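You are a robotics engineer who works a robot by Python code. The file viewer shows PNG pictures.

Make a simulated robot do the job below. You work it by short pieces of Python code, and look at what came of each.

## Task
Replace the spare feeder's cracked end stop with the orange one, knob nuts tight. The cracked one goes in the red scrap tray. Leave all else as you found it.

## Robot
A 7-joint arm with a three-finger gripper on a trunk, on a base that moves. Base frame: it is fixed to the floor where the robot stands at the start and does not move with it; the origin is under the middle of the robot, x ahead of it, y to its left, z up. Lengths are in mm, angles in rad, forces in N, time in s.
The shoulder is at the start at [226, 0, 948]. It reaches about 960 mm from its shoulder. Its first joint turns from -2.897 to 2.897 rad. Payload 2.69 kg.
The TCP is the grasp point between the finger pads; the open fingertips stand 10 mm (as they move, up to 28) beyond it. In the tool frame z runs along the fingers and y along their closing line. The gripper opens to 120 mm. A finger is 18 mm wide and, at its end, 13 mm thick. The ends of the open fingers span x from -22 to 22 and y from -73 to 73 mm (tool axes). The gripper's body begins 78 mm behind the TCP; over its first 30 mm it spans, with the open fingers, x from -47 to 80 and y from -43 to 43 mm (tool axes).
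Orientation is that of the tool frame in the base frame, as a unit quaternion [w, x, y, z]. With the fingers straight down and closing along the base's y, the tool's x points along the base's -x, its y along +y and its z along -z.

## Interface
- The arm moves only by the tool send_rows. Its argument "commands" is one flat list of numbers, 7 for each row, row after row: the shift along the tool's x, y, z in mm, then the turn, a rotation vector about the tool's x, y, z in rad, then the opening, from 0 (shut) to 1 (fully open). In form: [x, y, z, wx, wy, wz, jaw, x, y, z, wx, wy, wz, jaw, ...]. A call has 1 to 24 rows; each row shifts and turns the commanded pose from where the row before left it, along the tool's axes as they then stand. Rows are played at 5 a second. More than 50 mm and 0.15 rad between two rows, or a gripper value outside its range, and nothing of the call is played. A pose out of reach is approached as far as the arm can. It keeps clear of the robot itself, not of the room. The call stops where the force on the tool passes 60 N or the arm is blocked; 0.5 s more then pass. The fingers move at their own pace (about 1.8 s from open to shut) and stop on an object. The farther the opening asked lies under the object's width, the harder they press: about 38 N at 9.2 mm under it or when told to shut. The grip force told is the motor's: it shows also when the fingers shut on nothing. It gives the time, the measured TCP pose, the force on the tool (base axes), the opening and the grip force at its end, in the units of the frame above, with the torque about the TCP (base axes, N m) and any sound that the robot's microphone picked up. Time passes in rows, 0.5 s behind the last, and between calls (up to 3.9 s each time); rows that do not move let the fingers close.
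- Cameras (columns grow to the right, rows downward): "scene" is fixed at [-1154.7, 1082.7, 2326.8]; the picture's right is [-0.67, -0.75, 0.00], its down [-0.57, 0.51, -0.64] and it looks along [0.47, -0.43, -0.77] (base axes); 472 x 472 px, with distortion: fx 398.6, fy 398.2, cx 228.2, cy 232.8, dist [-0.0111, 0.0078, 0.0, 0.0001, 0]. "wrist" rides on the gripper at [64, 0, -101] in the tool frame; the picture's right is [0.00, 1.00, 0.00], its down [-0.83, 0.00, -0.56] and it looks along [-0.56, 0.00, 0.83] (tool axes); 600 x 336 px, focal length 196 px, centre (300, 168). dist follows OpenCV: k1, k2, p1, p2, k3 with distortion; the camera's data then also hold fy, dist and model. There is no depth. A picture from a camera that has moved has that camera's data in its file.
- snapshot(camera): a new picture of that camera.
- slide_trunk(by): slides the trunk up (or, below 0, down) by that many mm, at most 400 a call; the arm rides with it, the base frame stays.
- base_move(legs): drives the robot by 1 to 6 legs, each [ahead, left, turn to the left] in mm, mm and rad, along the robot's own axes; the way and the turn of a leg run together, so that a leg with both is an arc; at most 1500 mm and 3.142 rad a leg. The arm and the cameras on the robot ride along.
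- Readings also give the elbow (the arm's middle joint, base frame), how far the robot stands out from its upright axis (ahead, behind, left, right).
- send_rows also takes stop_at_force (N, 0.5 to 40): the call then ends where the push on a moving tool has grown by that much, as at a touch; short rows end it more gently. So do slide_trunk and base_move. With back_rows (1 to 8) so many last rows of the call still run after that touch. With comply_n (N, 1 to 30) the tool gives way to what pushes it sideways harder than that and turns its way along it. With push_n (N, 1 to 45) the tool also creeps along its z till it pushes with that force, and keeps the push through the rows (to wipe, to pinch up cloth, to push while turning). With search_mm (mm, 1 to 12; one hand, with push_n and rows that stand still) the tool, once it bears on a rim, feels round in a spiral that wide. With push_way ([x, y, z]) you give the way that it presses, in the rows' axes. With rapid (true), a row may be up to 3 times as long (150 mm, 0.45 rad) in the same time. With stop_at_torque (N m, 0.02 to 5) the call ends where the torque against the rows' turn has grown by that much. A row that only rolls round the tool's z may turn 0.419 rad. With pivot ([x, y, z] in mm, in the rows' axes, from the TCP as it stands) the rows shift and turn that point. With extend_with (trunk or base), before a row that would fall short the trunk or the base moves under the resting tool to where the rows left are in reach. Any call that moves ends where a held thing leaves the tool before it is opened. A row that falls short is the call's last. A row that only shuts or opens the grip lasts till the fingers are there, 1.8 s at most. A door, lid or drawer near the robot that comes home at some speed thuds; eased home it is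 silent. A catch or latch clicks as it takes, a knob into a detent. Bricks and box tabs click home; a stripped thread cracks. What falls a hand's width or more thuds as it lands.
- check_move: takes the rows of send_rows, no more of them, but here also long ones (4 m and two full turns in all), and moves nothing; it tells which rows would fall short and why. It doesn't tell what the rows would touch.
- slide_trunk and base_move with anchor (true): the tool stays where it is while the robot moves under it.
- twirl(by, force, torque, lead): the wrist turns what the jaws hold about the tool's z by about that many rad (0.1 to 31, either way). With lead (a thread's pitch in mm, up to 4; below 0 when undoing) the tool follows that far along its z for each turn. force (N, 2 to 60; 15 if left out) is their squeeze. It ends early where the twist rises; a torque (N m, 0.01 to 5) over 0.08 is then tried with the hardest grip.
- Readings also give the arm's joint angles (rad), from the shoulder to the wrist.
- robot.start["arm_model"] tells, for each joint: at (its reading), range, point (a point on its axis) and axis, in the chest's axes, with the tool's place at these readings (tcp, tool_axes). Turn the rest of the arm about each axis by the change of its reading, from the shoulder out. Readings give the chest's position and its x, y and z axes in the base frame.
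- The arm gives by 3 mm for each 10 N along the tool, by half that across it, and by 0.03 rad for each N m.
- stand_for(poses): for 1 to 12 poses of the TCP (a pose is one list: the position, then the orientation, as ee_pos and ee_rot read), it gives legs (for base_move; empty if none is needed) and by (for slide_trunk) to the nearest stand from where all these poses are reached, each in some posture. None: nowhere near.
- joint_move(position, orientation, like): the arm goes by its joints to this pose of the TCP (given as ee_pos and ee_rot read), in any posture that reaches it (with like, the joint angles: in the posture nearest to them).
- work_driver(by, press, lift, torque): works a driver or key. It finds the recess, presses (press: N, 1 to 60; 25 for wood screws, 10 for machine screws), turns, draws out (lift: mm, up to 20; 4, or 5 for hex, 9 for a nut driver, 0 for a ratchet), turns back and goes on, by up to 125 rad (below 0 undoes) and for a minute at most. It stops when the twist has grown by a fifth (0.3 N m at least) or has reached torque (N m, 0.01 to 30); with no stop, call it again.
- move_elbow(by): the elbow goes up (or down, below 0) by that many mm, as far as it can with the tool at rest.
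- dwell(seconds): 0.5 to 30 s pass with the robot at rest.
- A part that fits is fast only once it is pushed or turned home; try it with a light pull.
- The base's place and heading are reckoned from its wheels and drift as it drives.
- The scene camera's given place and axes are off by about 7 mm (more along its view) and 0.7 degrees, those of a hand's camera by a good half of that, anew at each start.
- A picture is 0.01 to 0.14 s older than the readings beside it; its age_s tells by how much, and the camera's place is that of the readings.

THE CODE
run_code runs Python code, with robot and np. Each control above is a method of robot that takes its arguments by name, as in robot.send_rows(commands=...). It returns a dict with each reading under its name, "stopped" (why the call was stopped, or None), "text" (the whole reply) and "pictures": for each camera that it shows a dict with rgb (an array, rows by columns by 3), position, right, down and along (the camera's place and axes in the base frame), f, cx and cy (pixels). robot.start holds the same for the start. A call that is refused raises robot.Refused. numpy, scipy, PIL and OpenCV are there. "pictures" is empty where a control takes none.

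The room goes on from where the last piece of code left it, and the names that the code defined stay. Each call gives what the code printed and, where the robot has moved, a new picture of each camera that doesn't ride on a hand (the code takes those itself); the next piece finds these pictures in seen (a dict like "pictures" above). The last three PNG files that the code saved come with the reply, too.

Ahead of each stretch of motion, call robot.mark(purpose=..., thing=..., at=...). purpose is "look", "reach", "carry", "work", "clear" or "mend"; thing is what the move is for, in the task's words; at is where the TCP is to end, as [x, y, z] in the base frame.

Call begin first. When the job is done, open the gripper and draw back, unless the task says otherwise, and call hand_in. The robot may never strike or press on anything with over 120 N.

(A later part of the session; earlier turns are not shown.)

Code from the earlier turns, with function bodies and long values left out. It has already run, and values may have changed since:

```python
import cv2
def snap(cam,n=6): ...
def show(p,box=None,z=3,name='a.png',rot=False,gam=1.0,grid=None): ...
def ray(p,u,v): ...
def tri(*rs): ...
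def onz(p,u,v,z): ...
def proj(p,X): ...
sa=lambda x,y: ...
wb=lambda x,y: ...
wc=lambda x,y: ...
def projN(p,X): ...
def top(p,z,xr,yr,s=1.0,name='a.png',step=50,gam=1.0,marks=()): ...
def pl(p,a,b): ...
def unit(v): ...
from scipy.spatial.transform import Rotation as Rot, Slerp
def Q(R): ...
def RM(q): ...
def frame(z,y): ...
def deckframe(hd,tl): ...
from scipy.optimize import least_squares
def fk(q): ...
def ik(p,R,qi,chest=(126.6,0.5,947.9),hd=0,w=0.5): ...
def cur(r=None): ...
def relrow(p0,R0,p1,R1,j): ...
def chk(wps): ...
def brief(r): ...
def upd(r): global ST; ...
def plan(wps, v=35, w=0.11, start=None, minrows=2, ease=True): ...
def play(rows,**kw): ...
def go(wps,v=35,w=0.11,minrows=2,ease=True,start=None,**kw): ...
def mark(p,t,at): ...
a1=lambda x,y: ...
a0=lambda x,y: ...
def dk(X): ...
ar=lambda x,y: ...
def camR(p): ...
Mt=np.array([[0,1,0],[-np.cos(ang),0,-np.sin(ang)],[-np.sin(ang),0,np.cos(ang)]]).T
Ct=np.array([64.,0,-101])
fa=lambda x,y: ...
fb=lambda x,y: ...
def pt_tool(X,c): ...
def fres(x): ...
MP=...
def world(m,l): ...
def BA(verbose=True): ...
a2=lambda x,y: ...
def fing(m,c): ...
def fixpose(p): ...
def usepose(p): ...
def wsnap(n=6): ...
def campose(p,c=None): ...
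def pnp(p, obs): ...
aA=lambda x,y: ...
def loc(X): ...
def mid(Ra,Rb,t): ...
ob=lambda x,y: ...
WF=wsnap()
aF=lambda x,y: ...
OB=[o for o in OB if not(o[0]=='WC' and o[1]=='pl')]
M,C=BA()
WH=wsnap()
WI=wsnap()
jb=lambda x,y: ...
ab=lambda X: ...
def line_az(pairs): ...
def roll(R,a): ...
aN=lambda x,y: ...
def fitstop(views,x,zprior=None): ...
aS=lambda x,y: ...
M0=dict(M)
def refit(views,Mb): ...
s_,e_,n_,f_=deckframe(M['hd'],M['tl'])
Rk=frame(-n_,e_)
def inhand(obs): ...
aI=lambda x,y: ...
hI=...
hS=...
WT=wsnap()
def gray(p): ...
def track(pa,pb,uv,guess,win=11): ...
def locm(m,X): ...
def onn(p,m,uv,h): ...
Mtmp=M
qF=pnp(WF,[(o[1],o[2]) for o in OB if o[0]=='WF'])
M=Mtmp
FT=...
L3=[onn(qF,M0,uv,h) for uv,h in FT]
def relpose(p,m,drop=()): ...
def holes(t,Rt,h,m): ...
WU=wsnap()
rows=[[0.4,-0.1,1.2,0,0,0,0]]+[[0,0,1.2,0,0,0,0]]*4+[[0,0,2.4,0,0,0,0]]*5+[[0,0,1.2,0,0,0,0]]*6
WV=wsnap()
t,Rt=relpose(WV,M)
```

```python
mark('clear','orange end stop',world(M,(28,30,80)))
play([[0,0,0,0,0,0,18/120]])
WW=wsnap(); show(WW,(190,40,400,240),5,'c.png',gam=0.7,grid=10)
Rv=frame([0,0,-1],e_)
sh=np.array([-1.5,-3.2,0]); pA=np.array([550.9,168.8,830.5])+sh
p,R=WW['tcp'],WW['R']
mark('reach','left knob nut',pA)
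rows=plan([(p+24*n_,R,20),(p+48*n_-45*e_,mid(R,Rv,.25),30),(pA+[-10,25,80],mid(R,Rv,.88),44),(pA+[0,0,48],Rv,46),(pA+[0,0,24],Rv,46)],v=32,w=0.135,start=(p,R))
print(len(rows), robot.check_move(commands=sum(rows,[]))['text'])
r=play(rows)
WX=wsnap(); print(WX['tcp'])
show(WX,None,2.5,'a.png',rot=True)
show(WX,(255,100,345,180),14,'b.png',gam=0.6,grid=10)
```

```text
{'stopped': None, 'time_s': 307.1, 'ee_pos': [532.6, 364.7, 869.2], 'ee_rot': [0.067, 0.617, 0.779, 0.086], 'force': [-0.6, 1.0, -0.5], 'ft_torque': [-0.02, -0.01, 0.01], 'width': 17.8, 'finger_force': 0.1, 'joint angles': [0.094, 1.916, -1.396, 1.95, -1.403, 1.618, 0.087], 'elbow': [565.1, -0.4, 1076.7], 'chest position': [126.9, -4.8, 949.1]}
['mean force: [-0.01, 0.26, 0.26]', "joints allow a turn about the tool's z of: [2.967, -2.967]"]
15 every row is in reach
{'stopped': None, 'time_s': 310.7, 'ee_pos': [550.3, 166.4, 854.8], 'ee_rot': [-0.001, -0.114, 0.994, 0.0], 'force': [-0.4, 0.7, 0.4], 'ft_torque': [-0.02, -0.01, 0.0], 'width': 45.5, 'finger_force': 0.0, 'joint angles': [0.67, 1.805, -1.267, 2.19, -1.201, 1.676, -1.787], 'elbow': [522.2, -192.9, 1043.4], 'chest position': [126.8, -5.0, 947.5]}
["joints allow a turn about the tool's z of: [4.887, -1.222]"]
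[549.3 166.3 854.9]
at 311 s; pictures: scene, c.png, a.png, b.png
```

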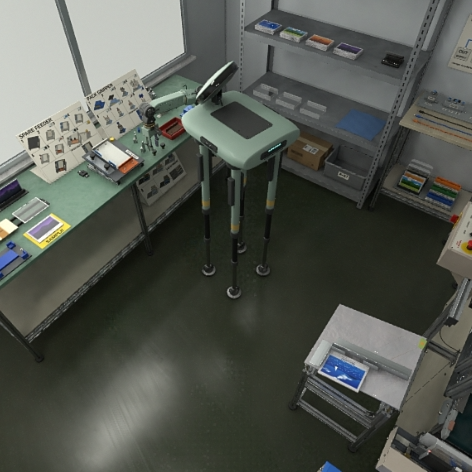

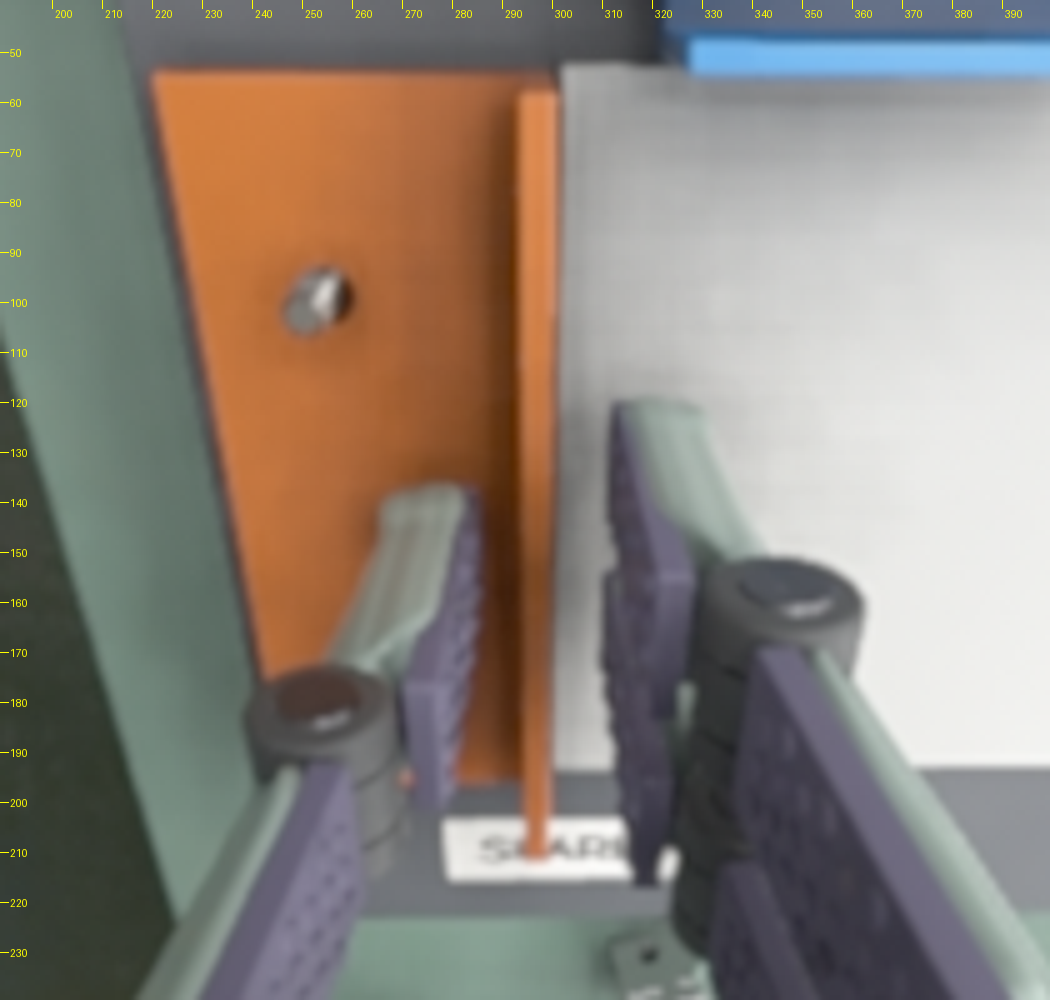

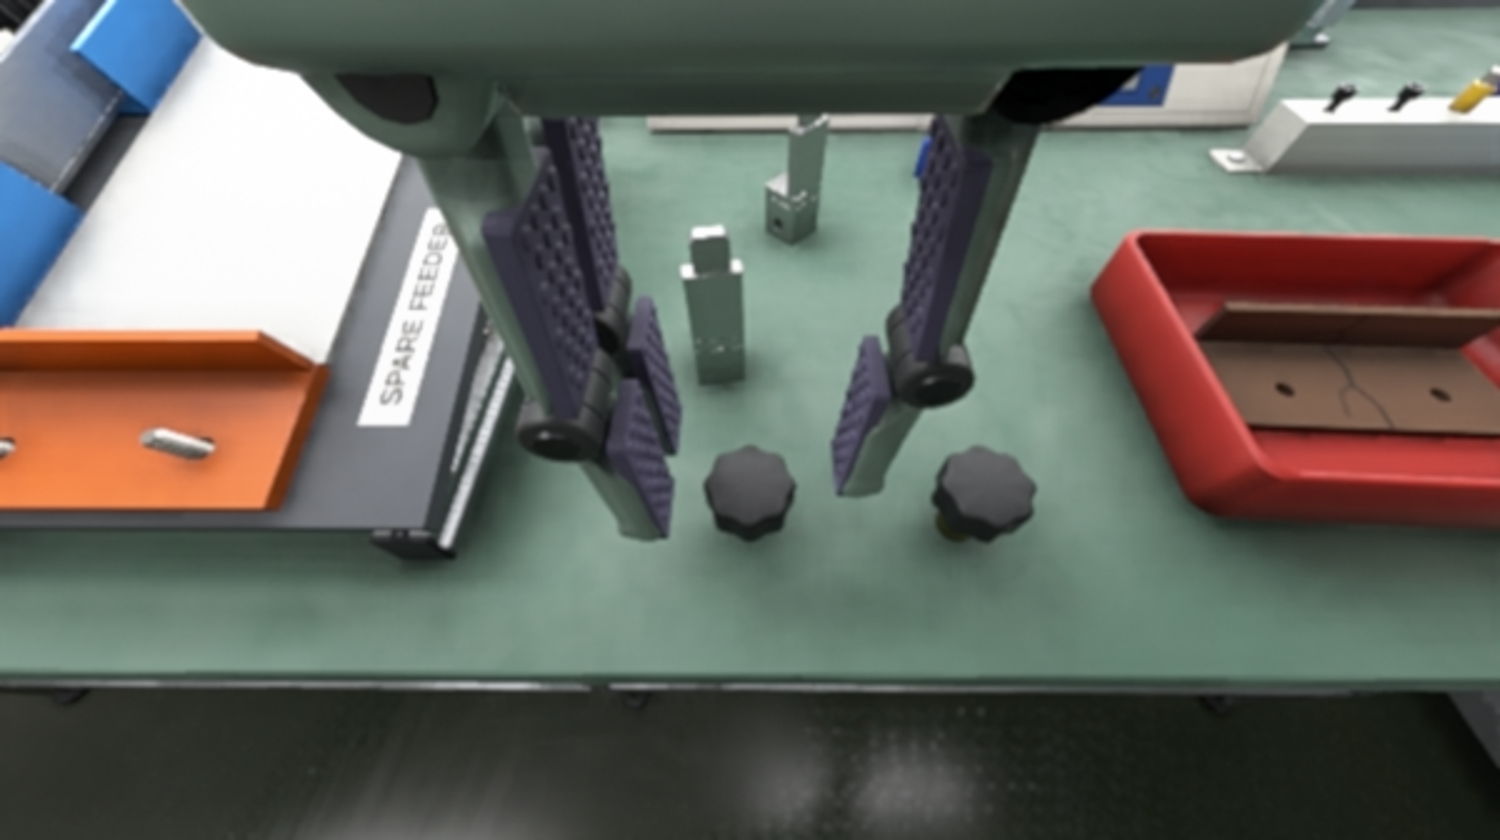

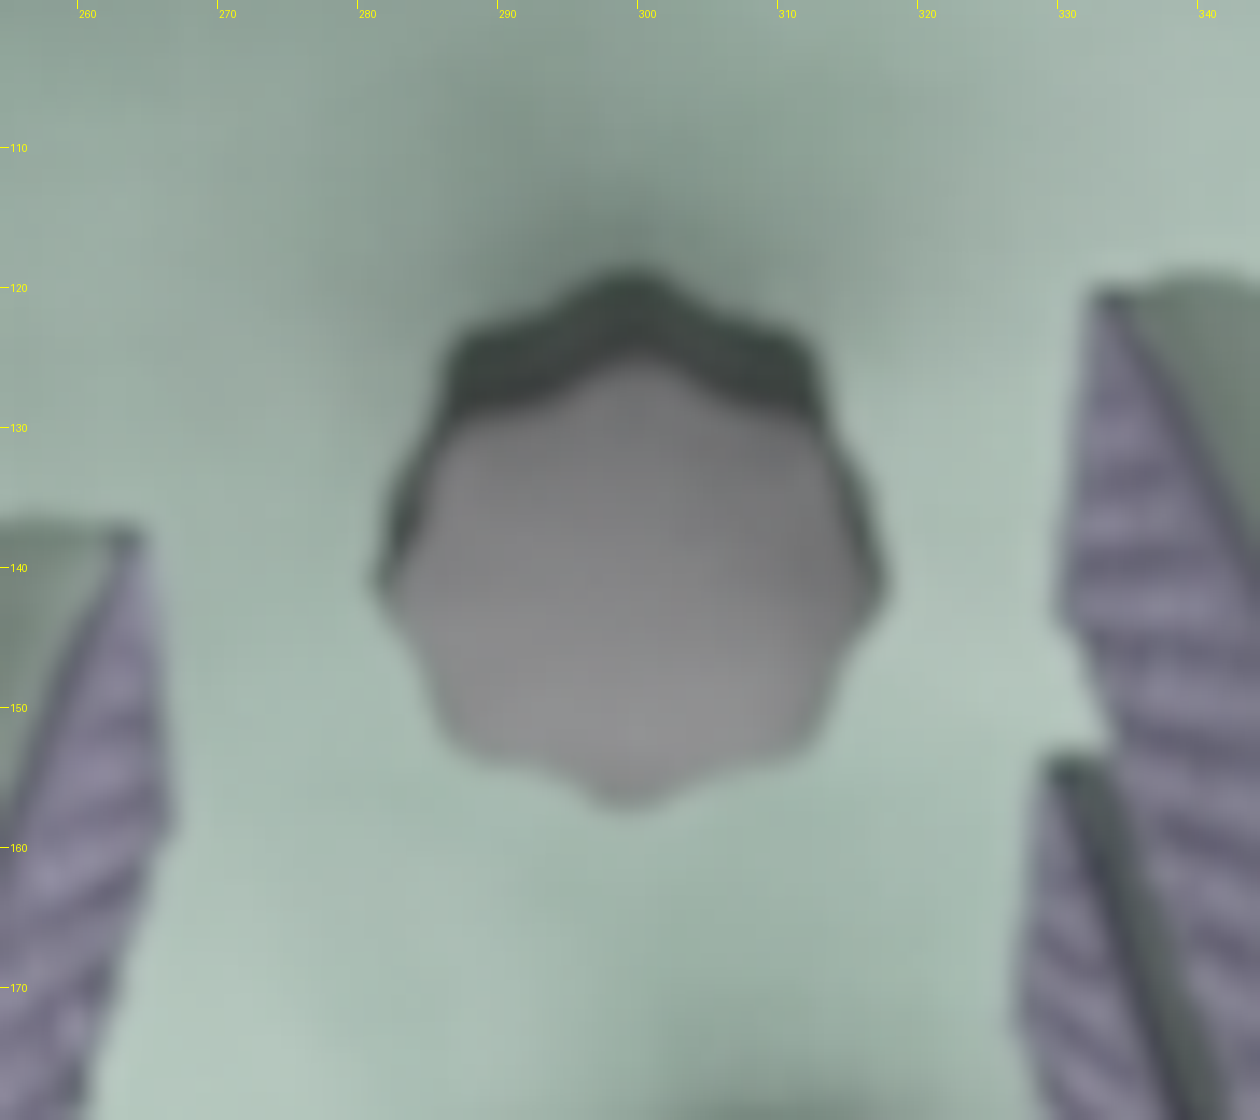

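```python
def toolpt(uv,z):
    Rc=Mt@Rot.from_rotvec(C[3:]).as_matrix(); o=Ct+C[:3]; d=Rc@np.array([(uv[0]-300)/196.2,(uv[1]-168)/196.2,1]); t=(z-o[2])/d[2]; return o+t*d,t
X,t=toolpt((255+631/14,100+592/14),WX['tcp'][2]-815); print(X,t,37.4*t/196.2)
XB,_=toolpt(ar(988,486),WX['tcp'][2]-815); kBb=WX['tcp']+WX['R']@XB; print('B',kBb)
kAb=WX['tcp']+WX['R']@X; print('A',kAb)
tg=kAb+[0,0,16]
r=go([(tg,Rv,37)],v=9,start=(WX['tcp'],WX['R']))
WY=wsnap(); print(WY['tcp'],(pt_tool([0,0,WY['tcp'][2]-815],C)-[255,110])*14)
show(WY,(255,110,345,190),14,'b.png',gam=0.6,grid=10)
```

```text
[-1.1  1.4 39.9] 155.2946653171402 29.602550881045072
B [566.9  94.9 815.1]
A [549.9 167.9 815. ]
{'stopped': None, 'time_s': 312.2, 'ee_pos': [549.3, 166.8, 831.3], 'ee_rot': [0.0, -0.113, 0.994, 0.001], 'force': [0.2, 0.3, 0.1], 'ft_torque': [0.03, 0.01, 0.04], 'width': 36.4, 'finger_force': 0.0, 'joint angles': [0.668, 1.775, -1.319, 2.217, -1.257, 1.641, -1.777], 'elbow': [525.0, -191.3, 1030.4], 'chest position': [126.8, -5.0, 947.5]}
["joints allow a turn about the tool's z of: [4.887, -1.222]"]
[549.5 169.  830.4] [606.9 658. ]
at 312 s; pictures: scene, b.png
```

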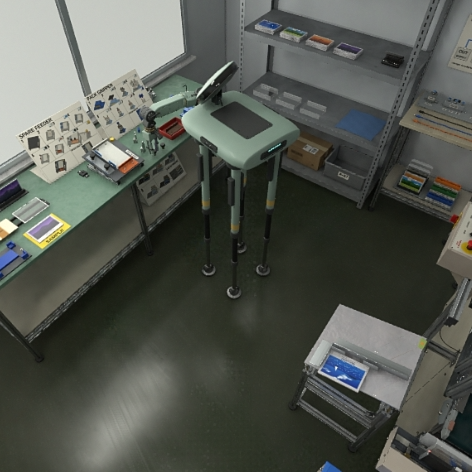

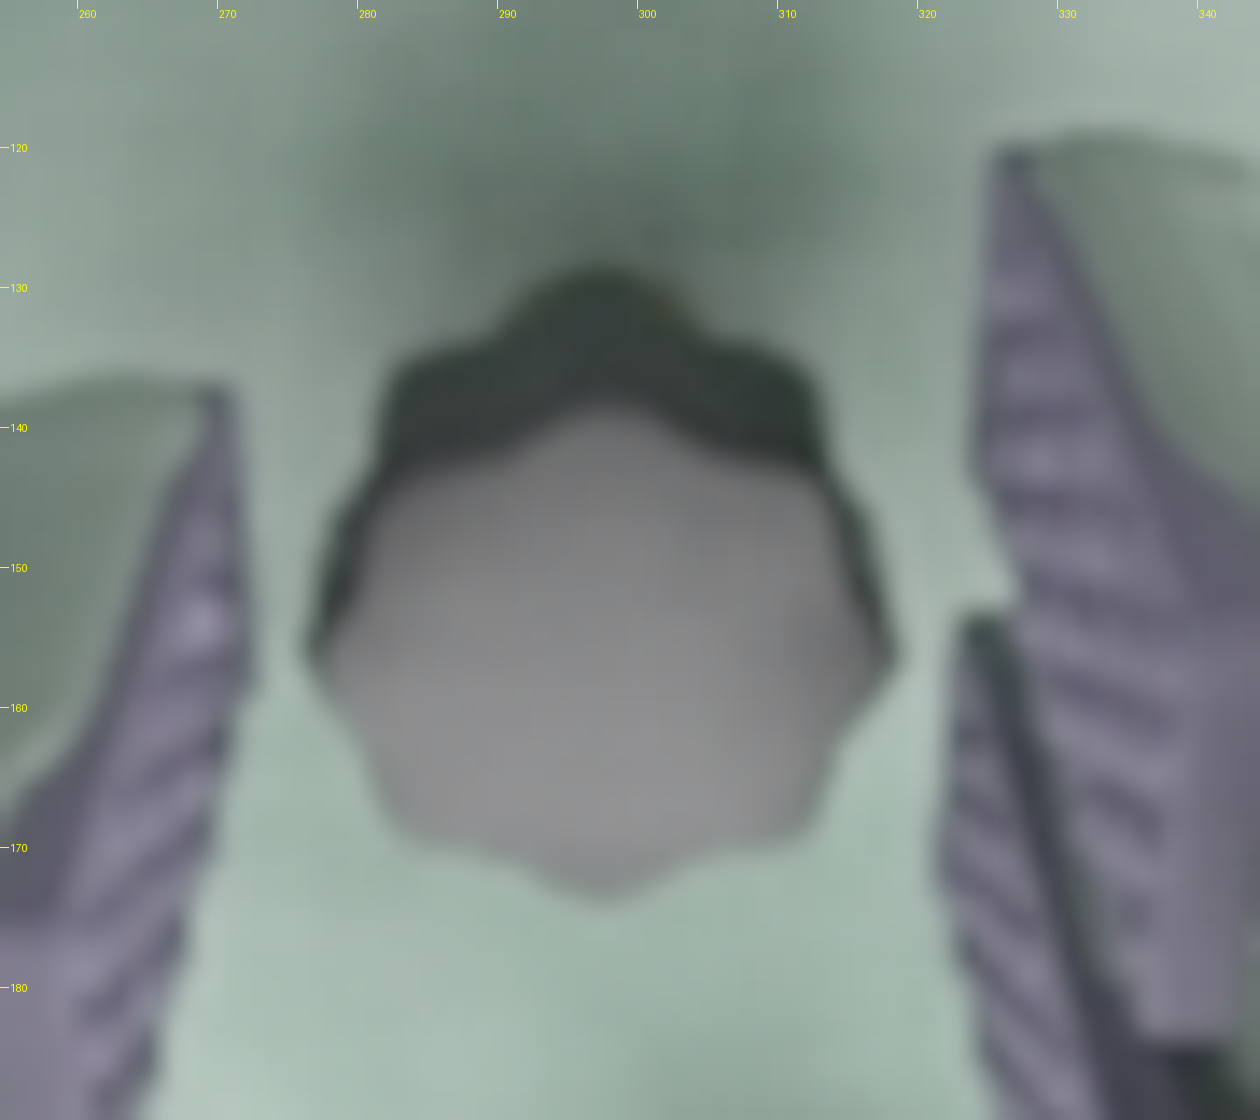

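```python
r=play([[-0.4,0,0,0,0,0,0.15],[0,0,0,0,0,0,0.15]])
print(r['width'])
WZ=wsnap(3)
M['ox']+=0.6; M['oy']-=0.6
overA=world(M,(0,M['sp'],77))
mark('carry','left knob nut',world(M,(0,M['sp'],62)))
p,R=WZ['tcp'],WZ['R']
rows=plan([(p+[0,0,35],R,None),(p+[-14,40,82],R,None),(overA+26*n_-45*e_,Rk,None),(overA+14*n_,Rk,None),(overA,Rk,None)],v=32,start=(p,R))
print(len(rows), robot.check_move(commands=sum(rows,[]))['text'])
r=play(rows)
X1=wsnap(); print(loc(X1['tcp']))
show(X1,None,2.5,'a.png',rot=True)
show(X1,(170,70,380,230),7,'b.png',gam=0.7,grid=10)
```

```text
{'stopped': None, 'time_s': 313.3, 'ee_pos': [549.1, 166.7, 831.7], 'ee_rot': [0.0, -0.113, 0.994, 0.001], 'force': [0.4, -0.6, -0.5], 'ft_torque': [-0.03, -0.02, -0.01], 'width': 28.2, 'finger_force': 34.4, 'joint angles': [0.668, 1.777, -1.319, 2.217, -1.257, 1.641, -1.777], 'elbow': [525.5, -190.6, 1031.3], 'chest position': [126.8, -5.0, 947.5]}
["joints allow a turn about the tool's z of: [4.887, -1.222]"]
28.2
11 every row is in reach
{'stopped': None, 'time_s': 316.0, 'ee_pos': [487.6, 386.6, 895.2], 'ee_rot': [0.11, -0.112, 0.987, 0.013], 'force': [0.2, 0.4, 0.2], 'ft_torque': [0.01, 0.0, 0.02], 'width': 28.2, 'finger_force': 34.9, 'joint angles': [-0.005, 1.965, -1.356, 1.927, -1.347, 1.663, -1.388], 'elbow': [553.8, 32.2, 1092.8], 'chest position': [126.8, -4.7, 947.3]}
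["joints allow a turn about the tool's z of: [4.363, -1.571]"]
[-1.1 60.2 76.8]
at 316 s; pictures: scene, a.png, b.png
```

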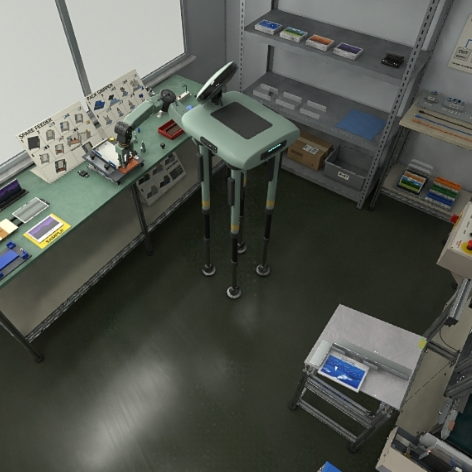

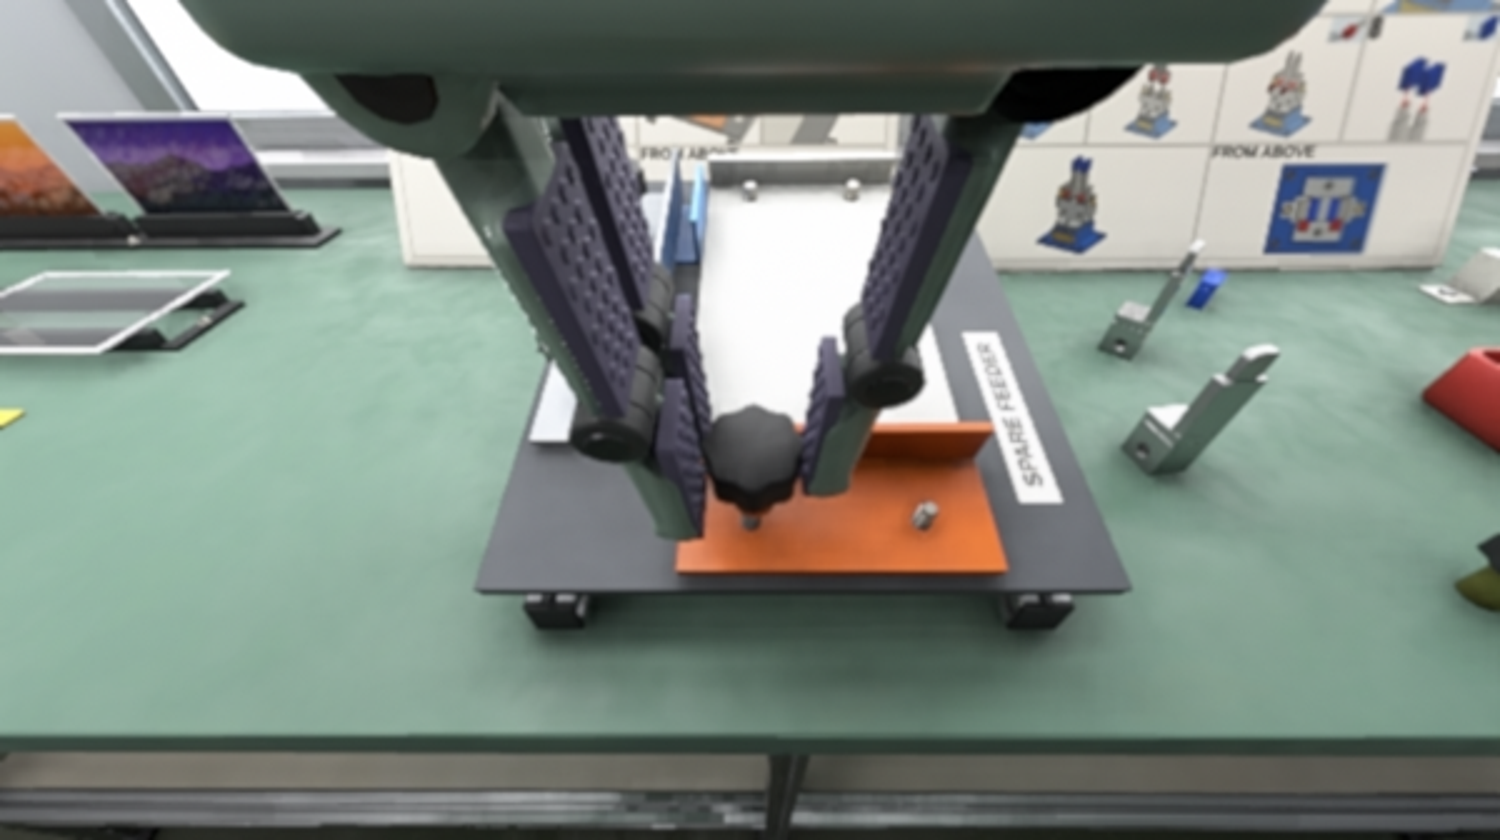

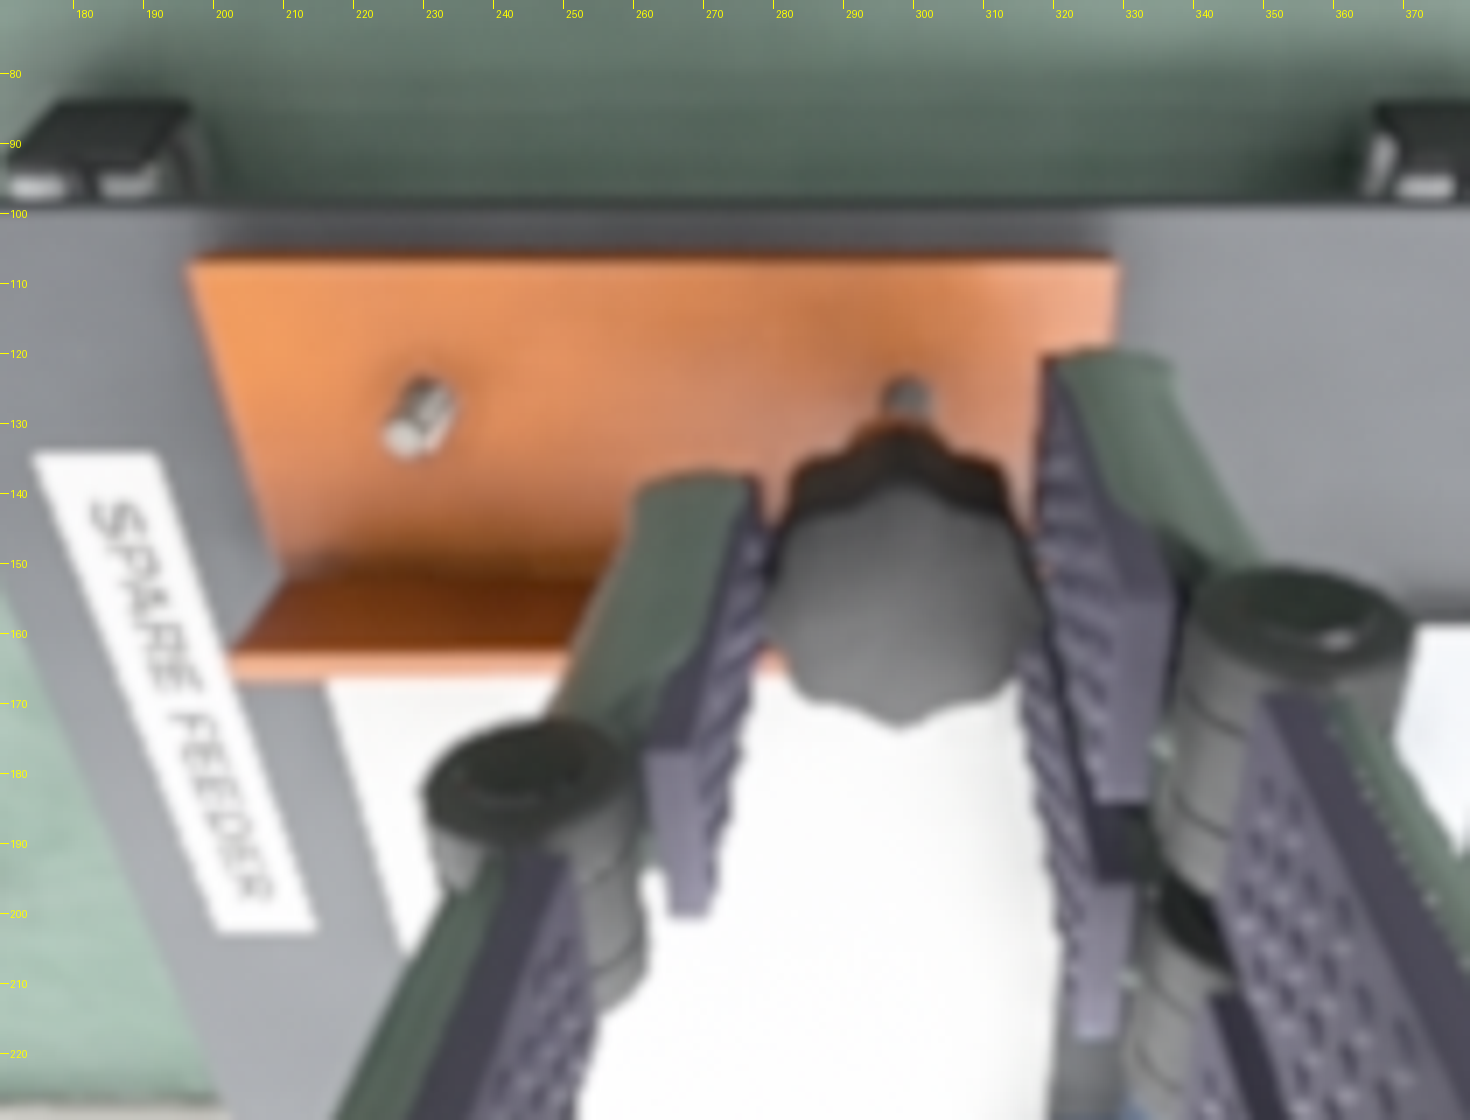

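```python
def relk(p,obs):
    q=pnp(p,obs); print('tcp',loc(q['tcp']).round(2).tolist(),'rot',np.degrees(Rot.from_matrix(Rk.T@q['R']).as_rotvec()).round(2).tolist()); return q
oX=[(k,aA(*v)) for k,v in [('l1',(30,453)),('l2',(157,453)),('l3',(218,933)),('l4',(319,932)),('sB',(402,440)),('hA',(908,398))]]+[(k,ar(*v)) for k,v in [('dFR',(1130,588)),('dFL',(475,590)),('sc1',(852,188)),('sc2',(750,189))]]
q=relk(X1,oX)
for k in ('sA','hA'): print(k,q['R'].T@(world(M,MP[k](M))-q['tcp']))
print('flange',[onn(q,M,aA(*v),4.7) for v in [(184,262),(1122,262)]],M['sF'],M['eR'],M['eL'])
print('knob top',toolpt(aA(899,612),15.8))
show(X1,(270,110,330,180),16,'b.png',gam=0.6,grid=10)
```

```text
pnp [ 0.3  0.4 -1. ] [-0.  -0.2  0.3] [ 0.4 -0.2 -0.1 -0.2  0.2 -0.3 -0.3 -0.2  0.5 -0.   0.5 -0.5 -0.4 -0.2
 -0.6  0.6 -0.2  0.6 -0.1  0.8]
tcp [-0.92, 60.57, 75.77] rot [0.1, -0.39, 0.31]
sA [-0.5  1.8 56.8]
hA [-0.4  1.8 71. ]
flange [array([-17.4, -28. ,   4.7]), array([-17.4,  88.4,   4.7])] -18.17976418315327 -25.83740302358146 88.48604772613517
knob top (array([-0.6,  0.1, 15.8]), np.float64(134.9872691501803))
at 316 s; pictures: b.png
```

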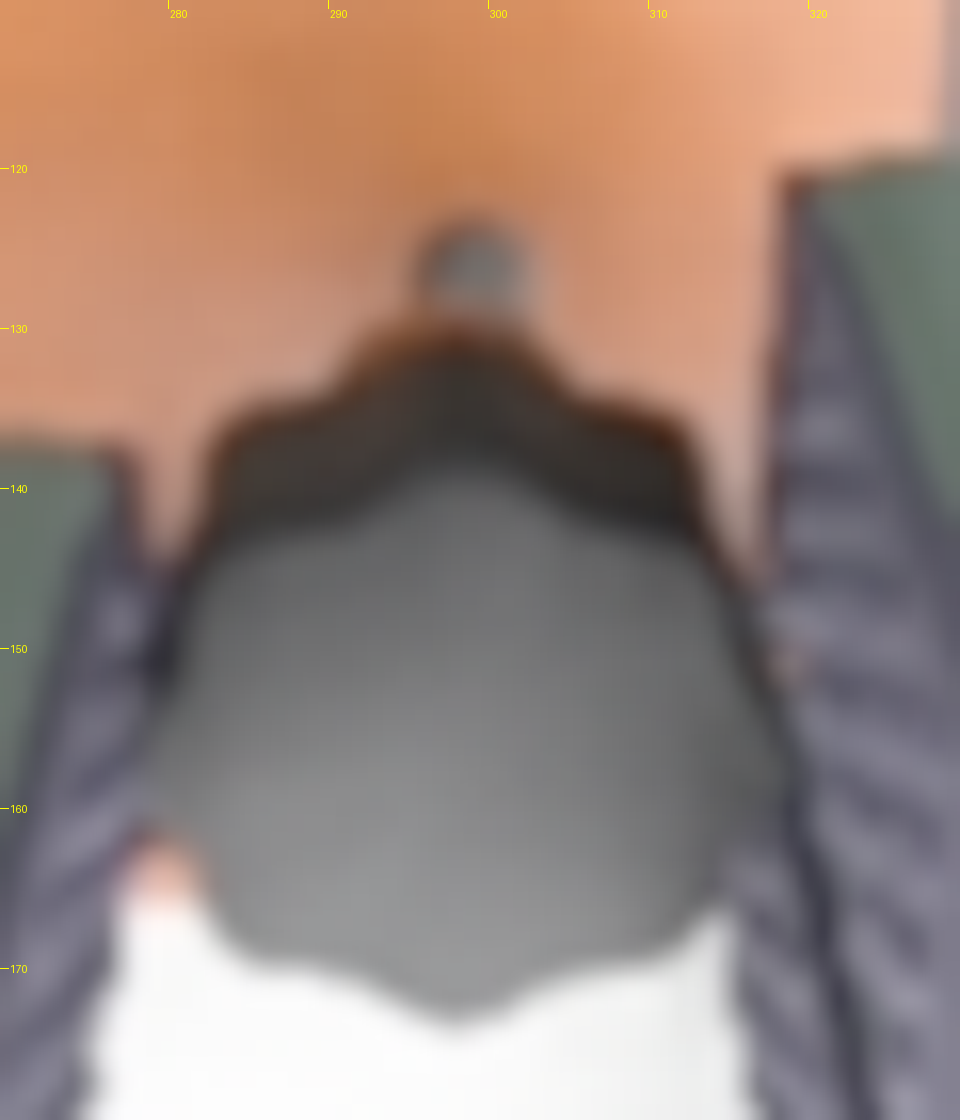

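```python
mark('work','left knob nut',world(M,(0,M['sp'],60)))
rows=[[0.0,1.4,2.0,0,0.003,-0.003,0.15]]+[[0,0,1.5,0,0,0,0.15]]*13
r=play(rows,stop_at_force=4)
X2=wsnap(); print(loc(X2['tcp']))
show(X2,(170,70,380,230),7,'b.png',gam=0.7,grid=10)
```

```text
{'stopped': "stopped in row 5: the force on the tool changed by as much as was asked; the commanded pose now lies on the row's line, as far along as the tool got", 'time_s': 317.6, 'ee_pos': [491.0, 389.3, 890.4], 'ee_rot': [0.11, -0.112, 0.987, 0.013], 'force': [-0.9, -0.1, 0.7], 'ft_torque': [-0.02, -0.01, -0.02], 'width': 28.2, 'finger_force': 34.0, 'joint angles': [-0.01, 1.96, -1.367, 1.922, -1.356, 1.658, -1.391], 'elbow': [557.0, 35.6, 1089.1], 'chest position': [126.8, -4.7, 947.2]}
["joints allow a turn about the tool's z of: [4.363, -1.571]", "stopped in row 5: the force on the tool changed by as much as was asked; the commanded pose now lies on the row's line, as far along as the tool got"]
[ 1.1 62.3 72.4]
at 318 s; pictures: scene, b.png
```

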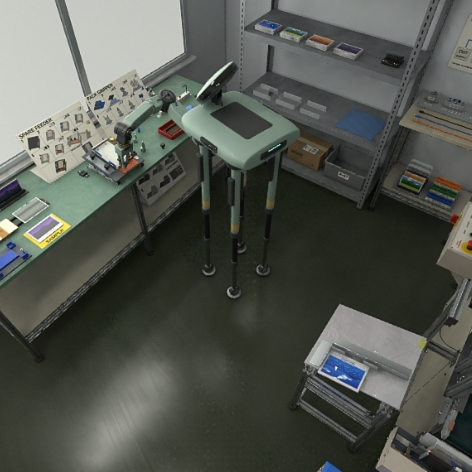

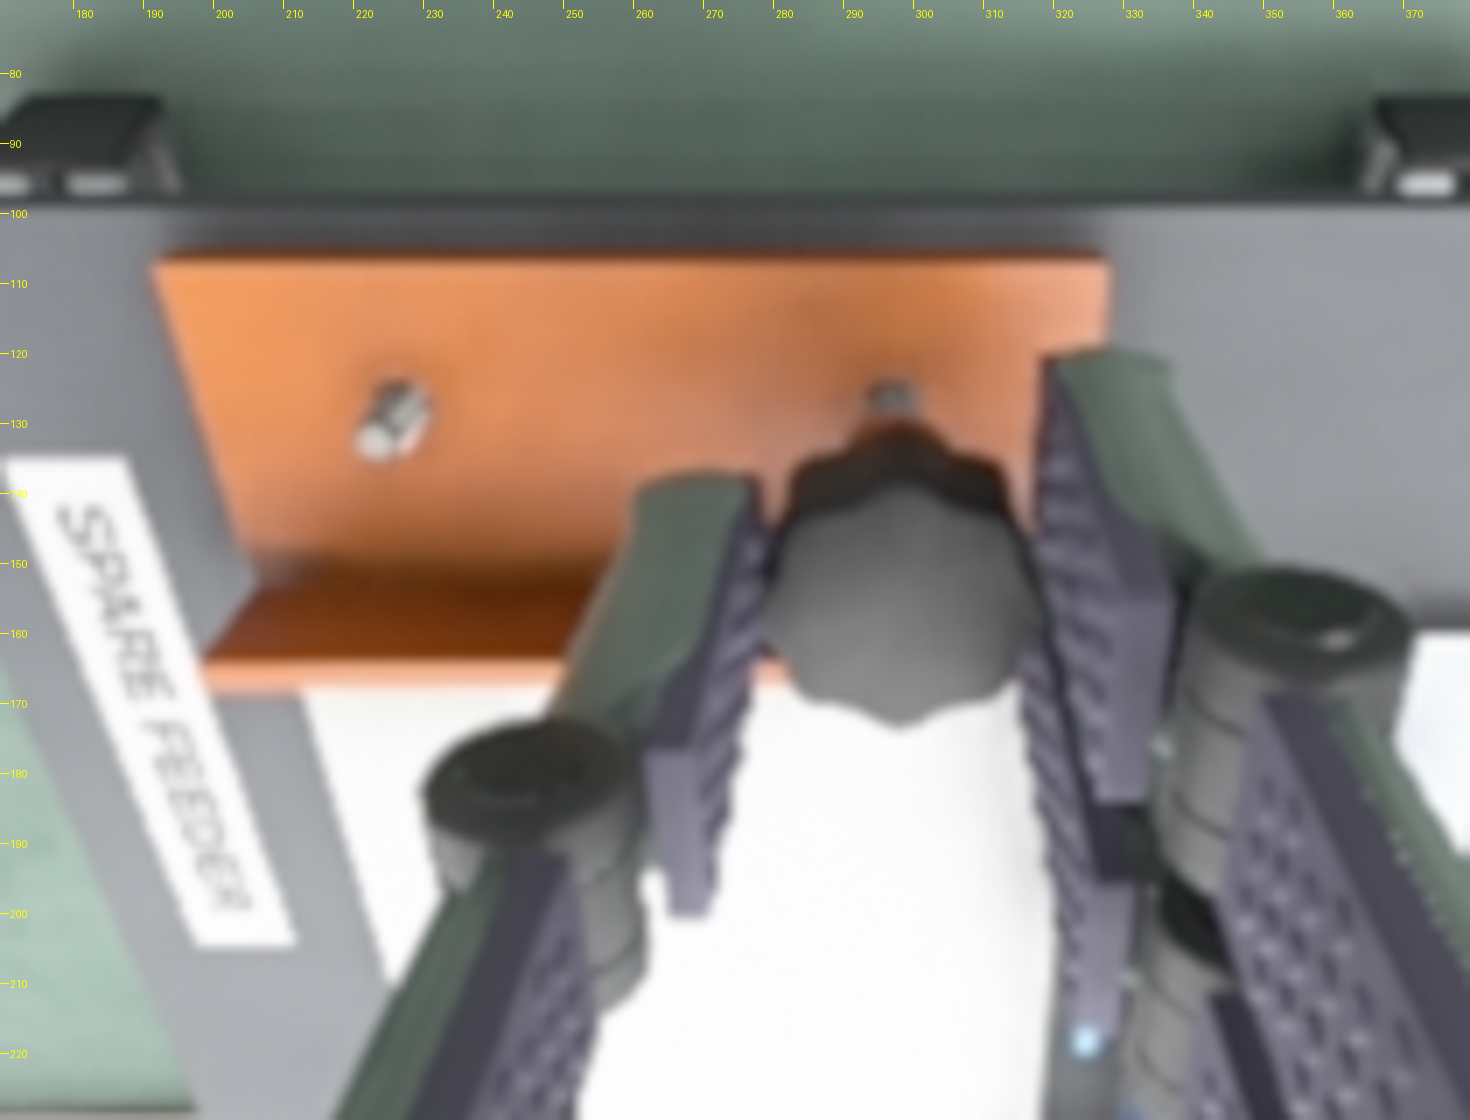

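```python
oX=[(k,aA(*v)) for k,v in [('l1',(0,457)),('l2',(126,457)),('l3',(198,947)),('l4',(298,946)),('sB',(374,443)),('hA',(893,401))]]
uv=track(X1,X2,[ar(*v) for v in [(1130,588),(475,590),(852,188),(750,189)]],[pt_tool(X2['R'].T@(world(M,MP[k](M))-X2['tcp']),C) for k in ('dFR','dFL','sc1','sc2')])
oX+=list(zip(('dFR','dFL','sc1','sc2'),uv))
q=relk(X2,oX)
for k in ('sA','hA'): print(k,q['R'].T@(world(M,MP[k](M))-q['tcp']))
```

```text
pnp [-0.2 -0.1 -1.1] [ 0.  -0.2  0.3] [-0.1 -0.2  0.  -0.2 -0.1 -0.5 -0.2 -0.4  0.5  0.1  0.8 -0.6 -0.3  0.1
 -0.7  0.6 -0.2  0.7  0.2  0.7]
tcp [0.65, 62.3, 71.44] rot [0.11, -0.34, 0.37]
sA [ 1.   0.1 52.5]
hA [ 1.   0.1 66.7]
at 318 s; pictures: none, as the robot has not moved
```

```python
rows=[[1.6,0,-0.3,0,0,0,0.15],[0,0,0,0,0,0,0.15]]+[[0,0,1.0,0,0,0,0.15]]*3+[[0,0,1.5,0,0,0,0.15]]*9
r=play(rows,stop_at_force=5)
X3=wsnap(); print(loc(X3['tcp']))
KK=['l2','l3','l4','sB','dFR','dFL','sc1','sc2']
ref=dict(oX)
def autorel(p,pref=X2,ref=ref,keys=KK):
    uv=track(pref,p,[ref[k] for k in keys],[pt_tool(p['R'].T@(world(M,MP[k](M))-p['tcp']),C) for k in keys])
    q=relk(p,list(zip(keys,uv)))
    for k in ('sA','sB'): print(k,q['R'].T@(world(M,MP[k](M))-q['tcp']))
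    return q
q=autorel(X3)
show(X3,(170,70,380,230),7,'b.png',gam=0.7,grid=10)
```

```text
{'stopped': "stopped in row 6: the force on the tool changed by as much as was asked; the commanded pose now lies on the row's line, as far along as the tool got", 'time_s': 319.2, 'ee_pos': [488.5, 388.9, 891.7], 'ee_rot': [0.11, -0.112, 0.987, 0.013], 'force': [0.0, -0.3, 1.3], 'ft_torque': [-0.02, 0.0, -0.04], 'width': 28.2, 'finger_force': 34.5, 'joint angles': [-0.012, 1.96, -1.367, 1.925, -1.354, 1.656, -1.386], 'elbow': [558.3, 36.9, 1092.5], 'chest position': [126.7, -4.7, 947.2]}
["joints allow a turn about the tool's z of: [4.363, -1.571]", "stopped in row 6: the force on the tool changed by as much as was asked; the commanded pose now lies on the row's line, as far along as the tool got"]
[ 0.6 61.8 71.7]
pnp [-1.7  0.  -0.5] [-0.  -0.2  0.3] [ 0.1 -0.5  0.1 -0.6 -0.  -0.5  0.8  0.  -0.3 -0.1 -0.5  0.3 -0.5  1.1
  0.2  0.6]
tcp [-1.18, 62.19, 71.52] rot [-0.01, -0.38, 0.34]
sA [-0.8  0.1 52.6]
sB [ -1.2 -62.2  52.6]
at 319 s; pictures: scene, b.png
```

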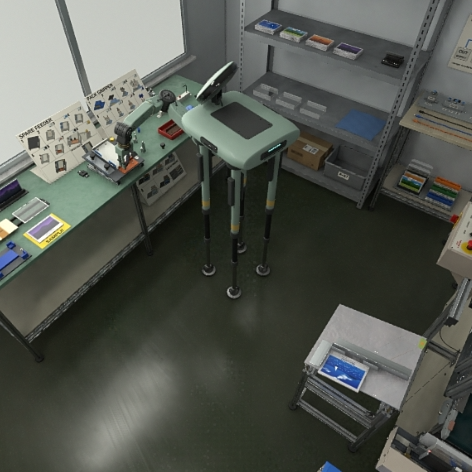

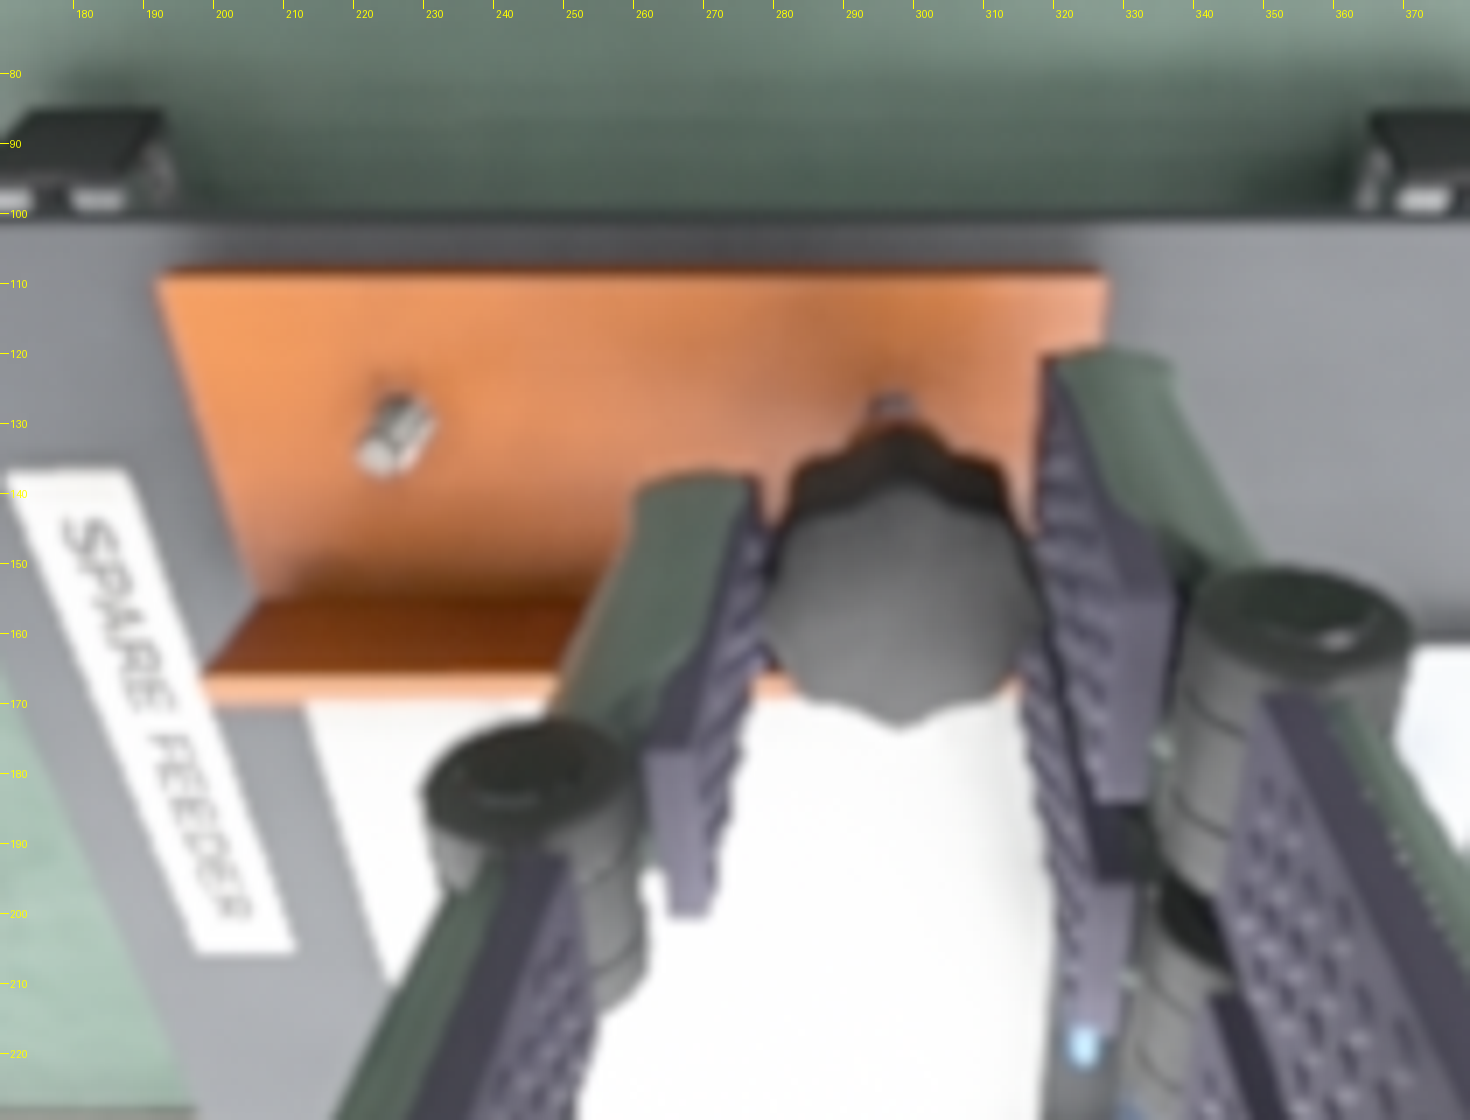

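```python
r=play([[0,0,0,0,0,0,0.15]]*3,push_n=8,search_mm=3)
X4=wsnap(); print(loc(X4['tcp']))
q=autorel(X4)
show(X4,(170,70,380,230),7,'b.png',gam=0.7,grid=10)
```

```text
{'stopped': 'stopped in row 3: it sank and bears again, or is held from two sides; the commanded pose is now the measured one', 'time_s': 323.6, 'ee_pos': [489.1, 388.9, 882.2], 'ee_rot': [0.111, -0.111, 0.987, 0.011], 'force': [0.0, 0.3, 0.1], 'ft_torque': [0.0, 0.01, -0.01], 'width': 28.2, 'finger_force': 34.6, 'joint angles': [-0.014, 1.953, -1.384, 1.936, -1.368, 1.646, -1.381], 'elbow': [557.6, 38.2, 1086.8], 'chest position': [126.8, -4.7, 947.1]}
['mean force: [-1.1, -1.15, 5.9]', "joints allow a turn about the tool's z of: [4.363, -1.571]", 'the tool went since the first touch: [0.3, -0.3, -9.1]', 'stopped in row 3: it sank and bears again, or is held from two sides; the commanded pose is now the measured one']
[-1.6 61.7 62.2]
pnp [-1.1  0.3 -0.1] [-0.  -0.2  0.3] [-0.  -0.5  0.3 -0.7  0.  -0.6  0.9 -0.1 -0.5 -0.  -0.5  0.4 -0.4  1.
  0.1  0.9]
tcp [-2.66, 62.15, 62.33] rot [0.26, -0.53, 0.24]
sA [-2.3  0.3 43.4]
sB [ -2.5 -61.9  43.7]
at 324 s; pictures: scene, b.png
```

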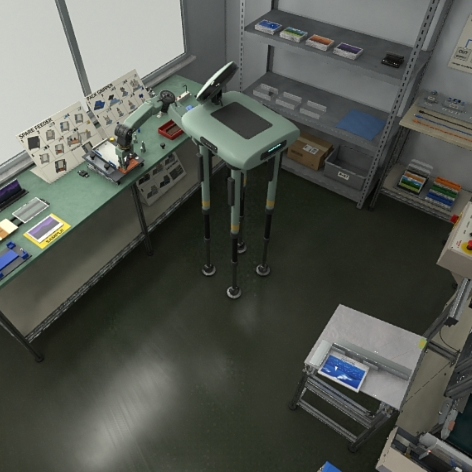

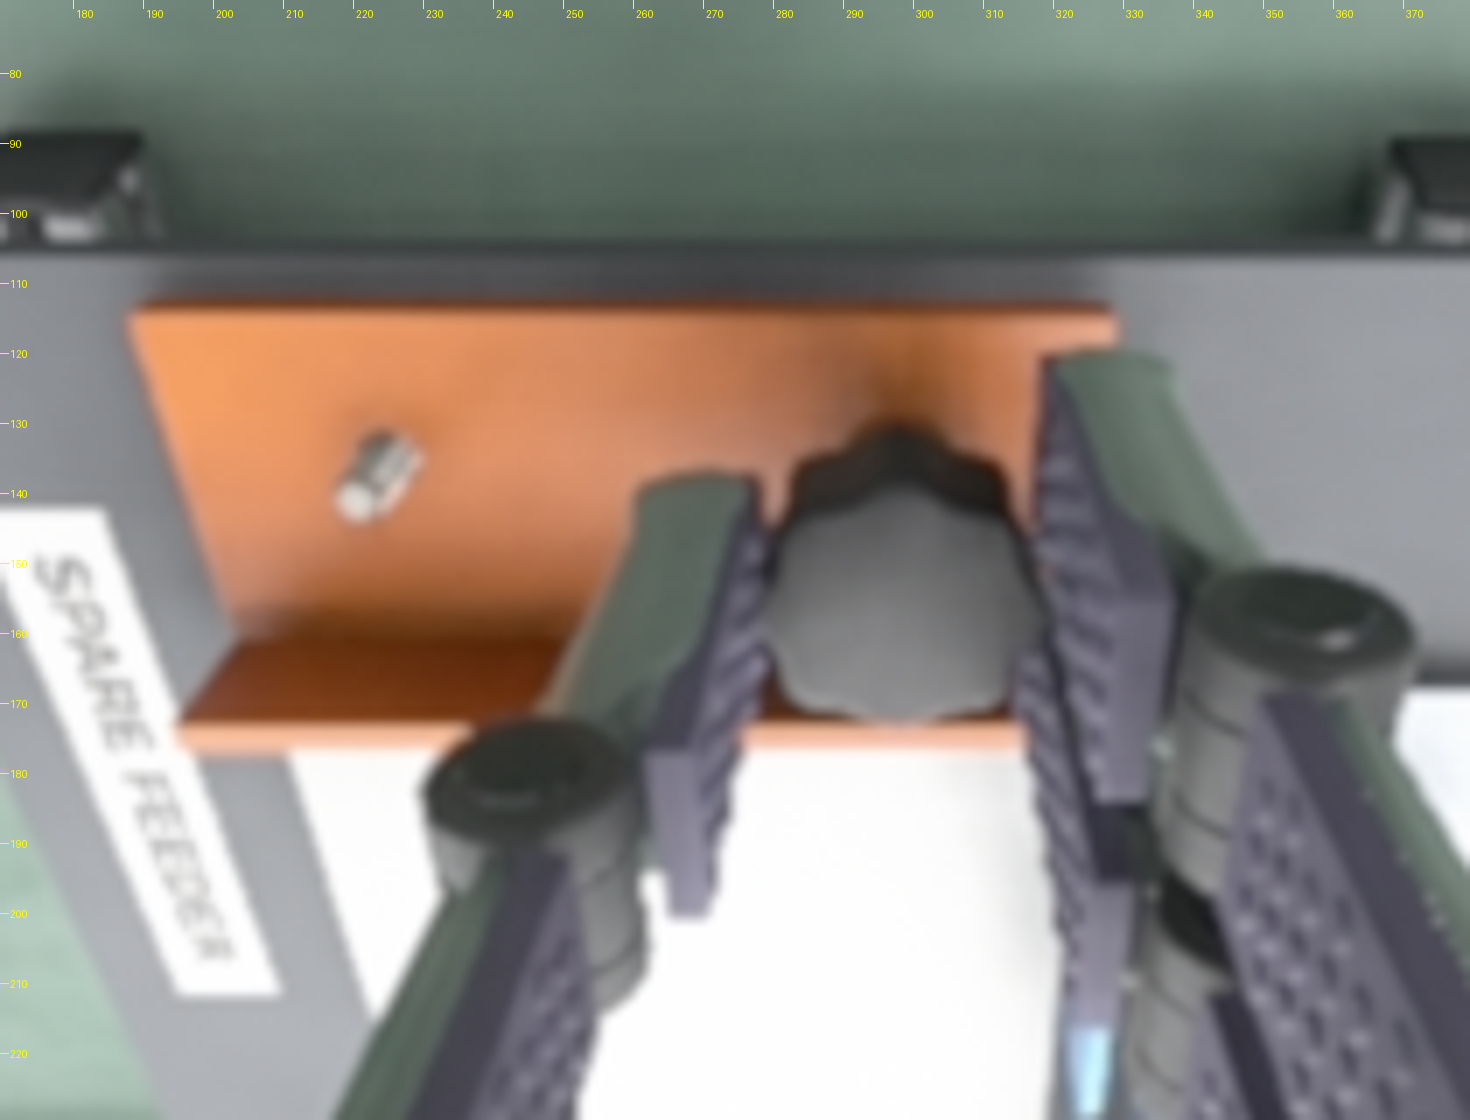

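```python
mark('work','left knob nut',world(M,(0,M['sp'],57)))
r=play([[0,0,0,0,0,0.131,0.15]]*24,push_n=4,pivot=[-1.9,0,0],stop_at_torque=0.35)
X5=wsnap(); print(loc(X5['tcp']))
show(X5,None,2.5,'a.png',rot=True)
show(X5,(220,70,430,230),7,'b.png',gam=0.7,grid=10)
```

```text
{'stopped': None, 'time_s': 328.9, 'ee_pos': [492.9, 390.7, 881.3], 'ee_rot': [-0.01, 0.988, 0.11, 0.109], 'force': [-2.4, -1.5, 4.9], 'ft_torque': [-0.11, 0.08, 0.01], 'width': 28.2, 'finger_force': 34.4, 'joint angles': [0.012, 2.182, -1.538, 1.92, -1.201, 1.426, 1.684], 'elbow': [520.2, 30.5, 1154.3], 'chest position': [126.5, -4.9, 947.4]}
["joints allow a turn about the tool's z of: [1.222, -4.712]"]
[ 2.8 63.4 62.4]
at 329 s; pictures: scene, a.png, b.png
```

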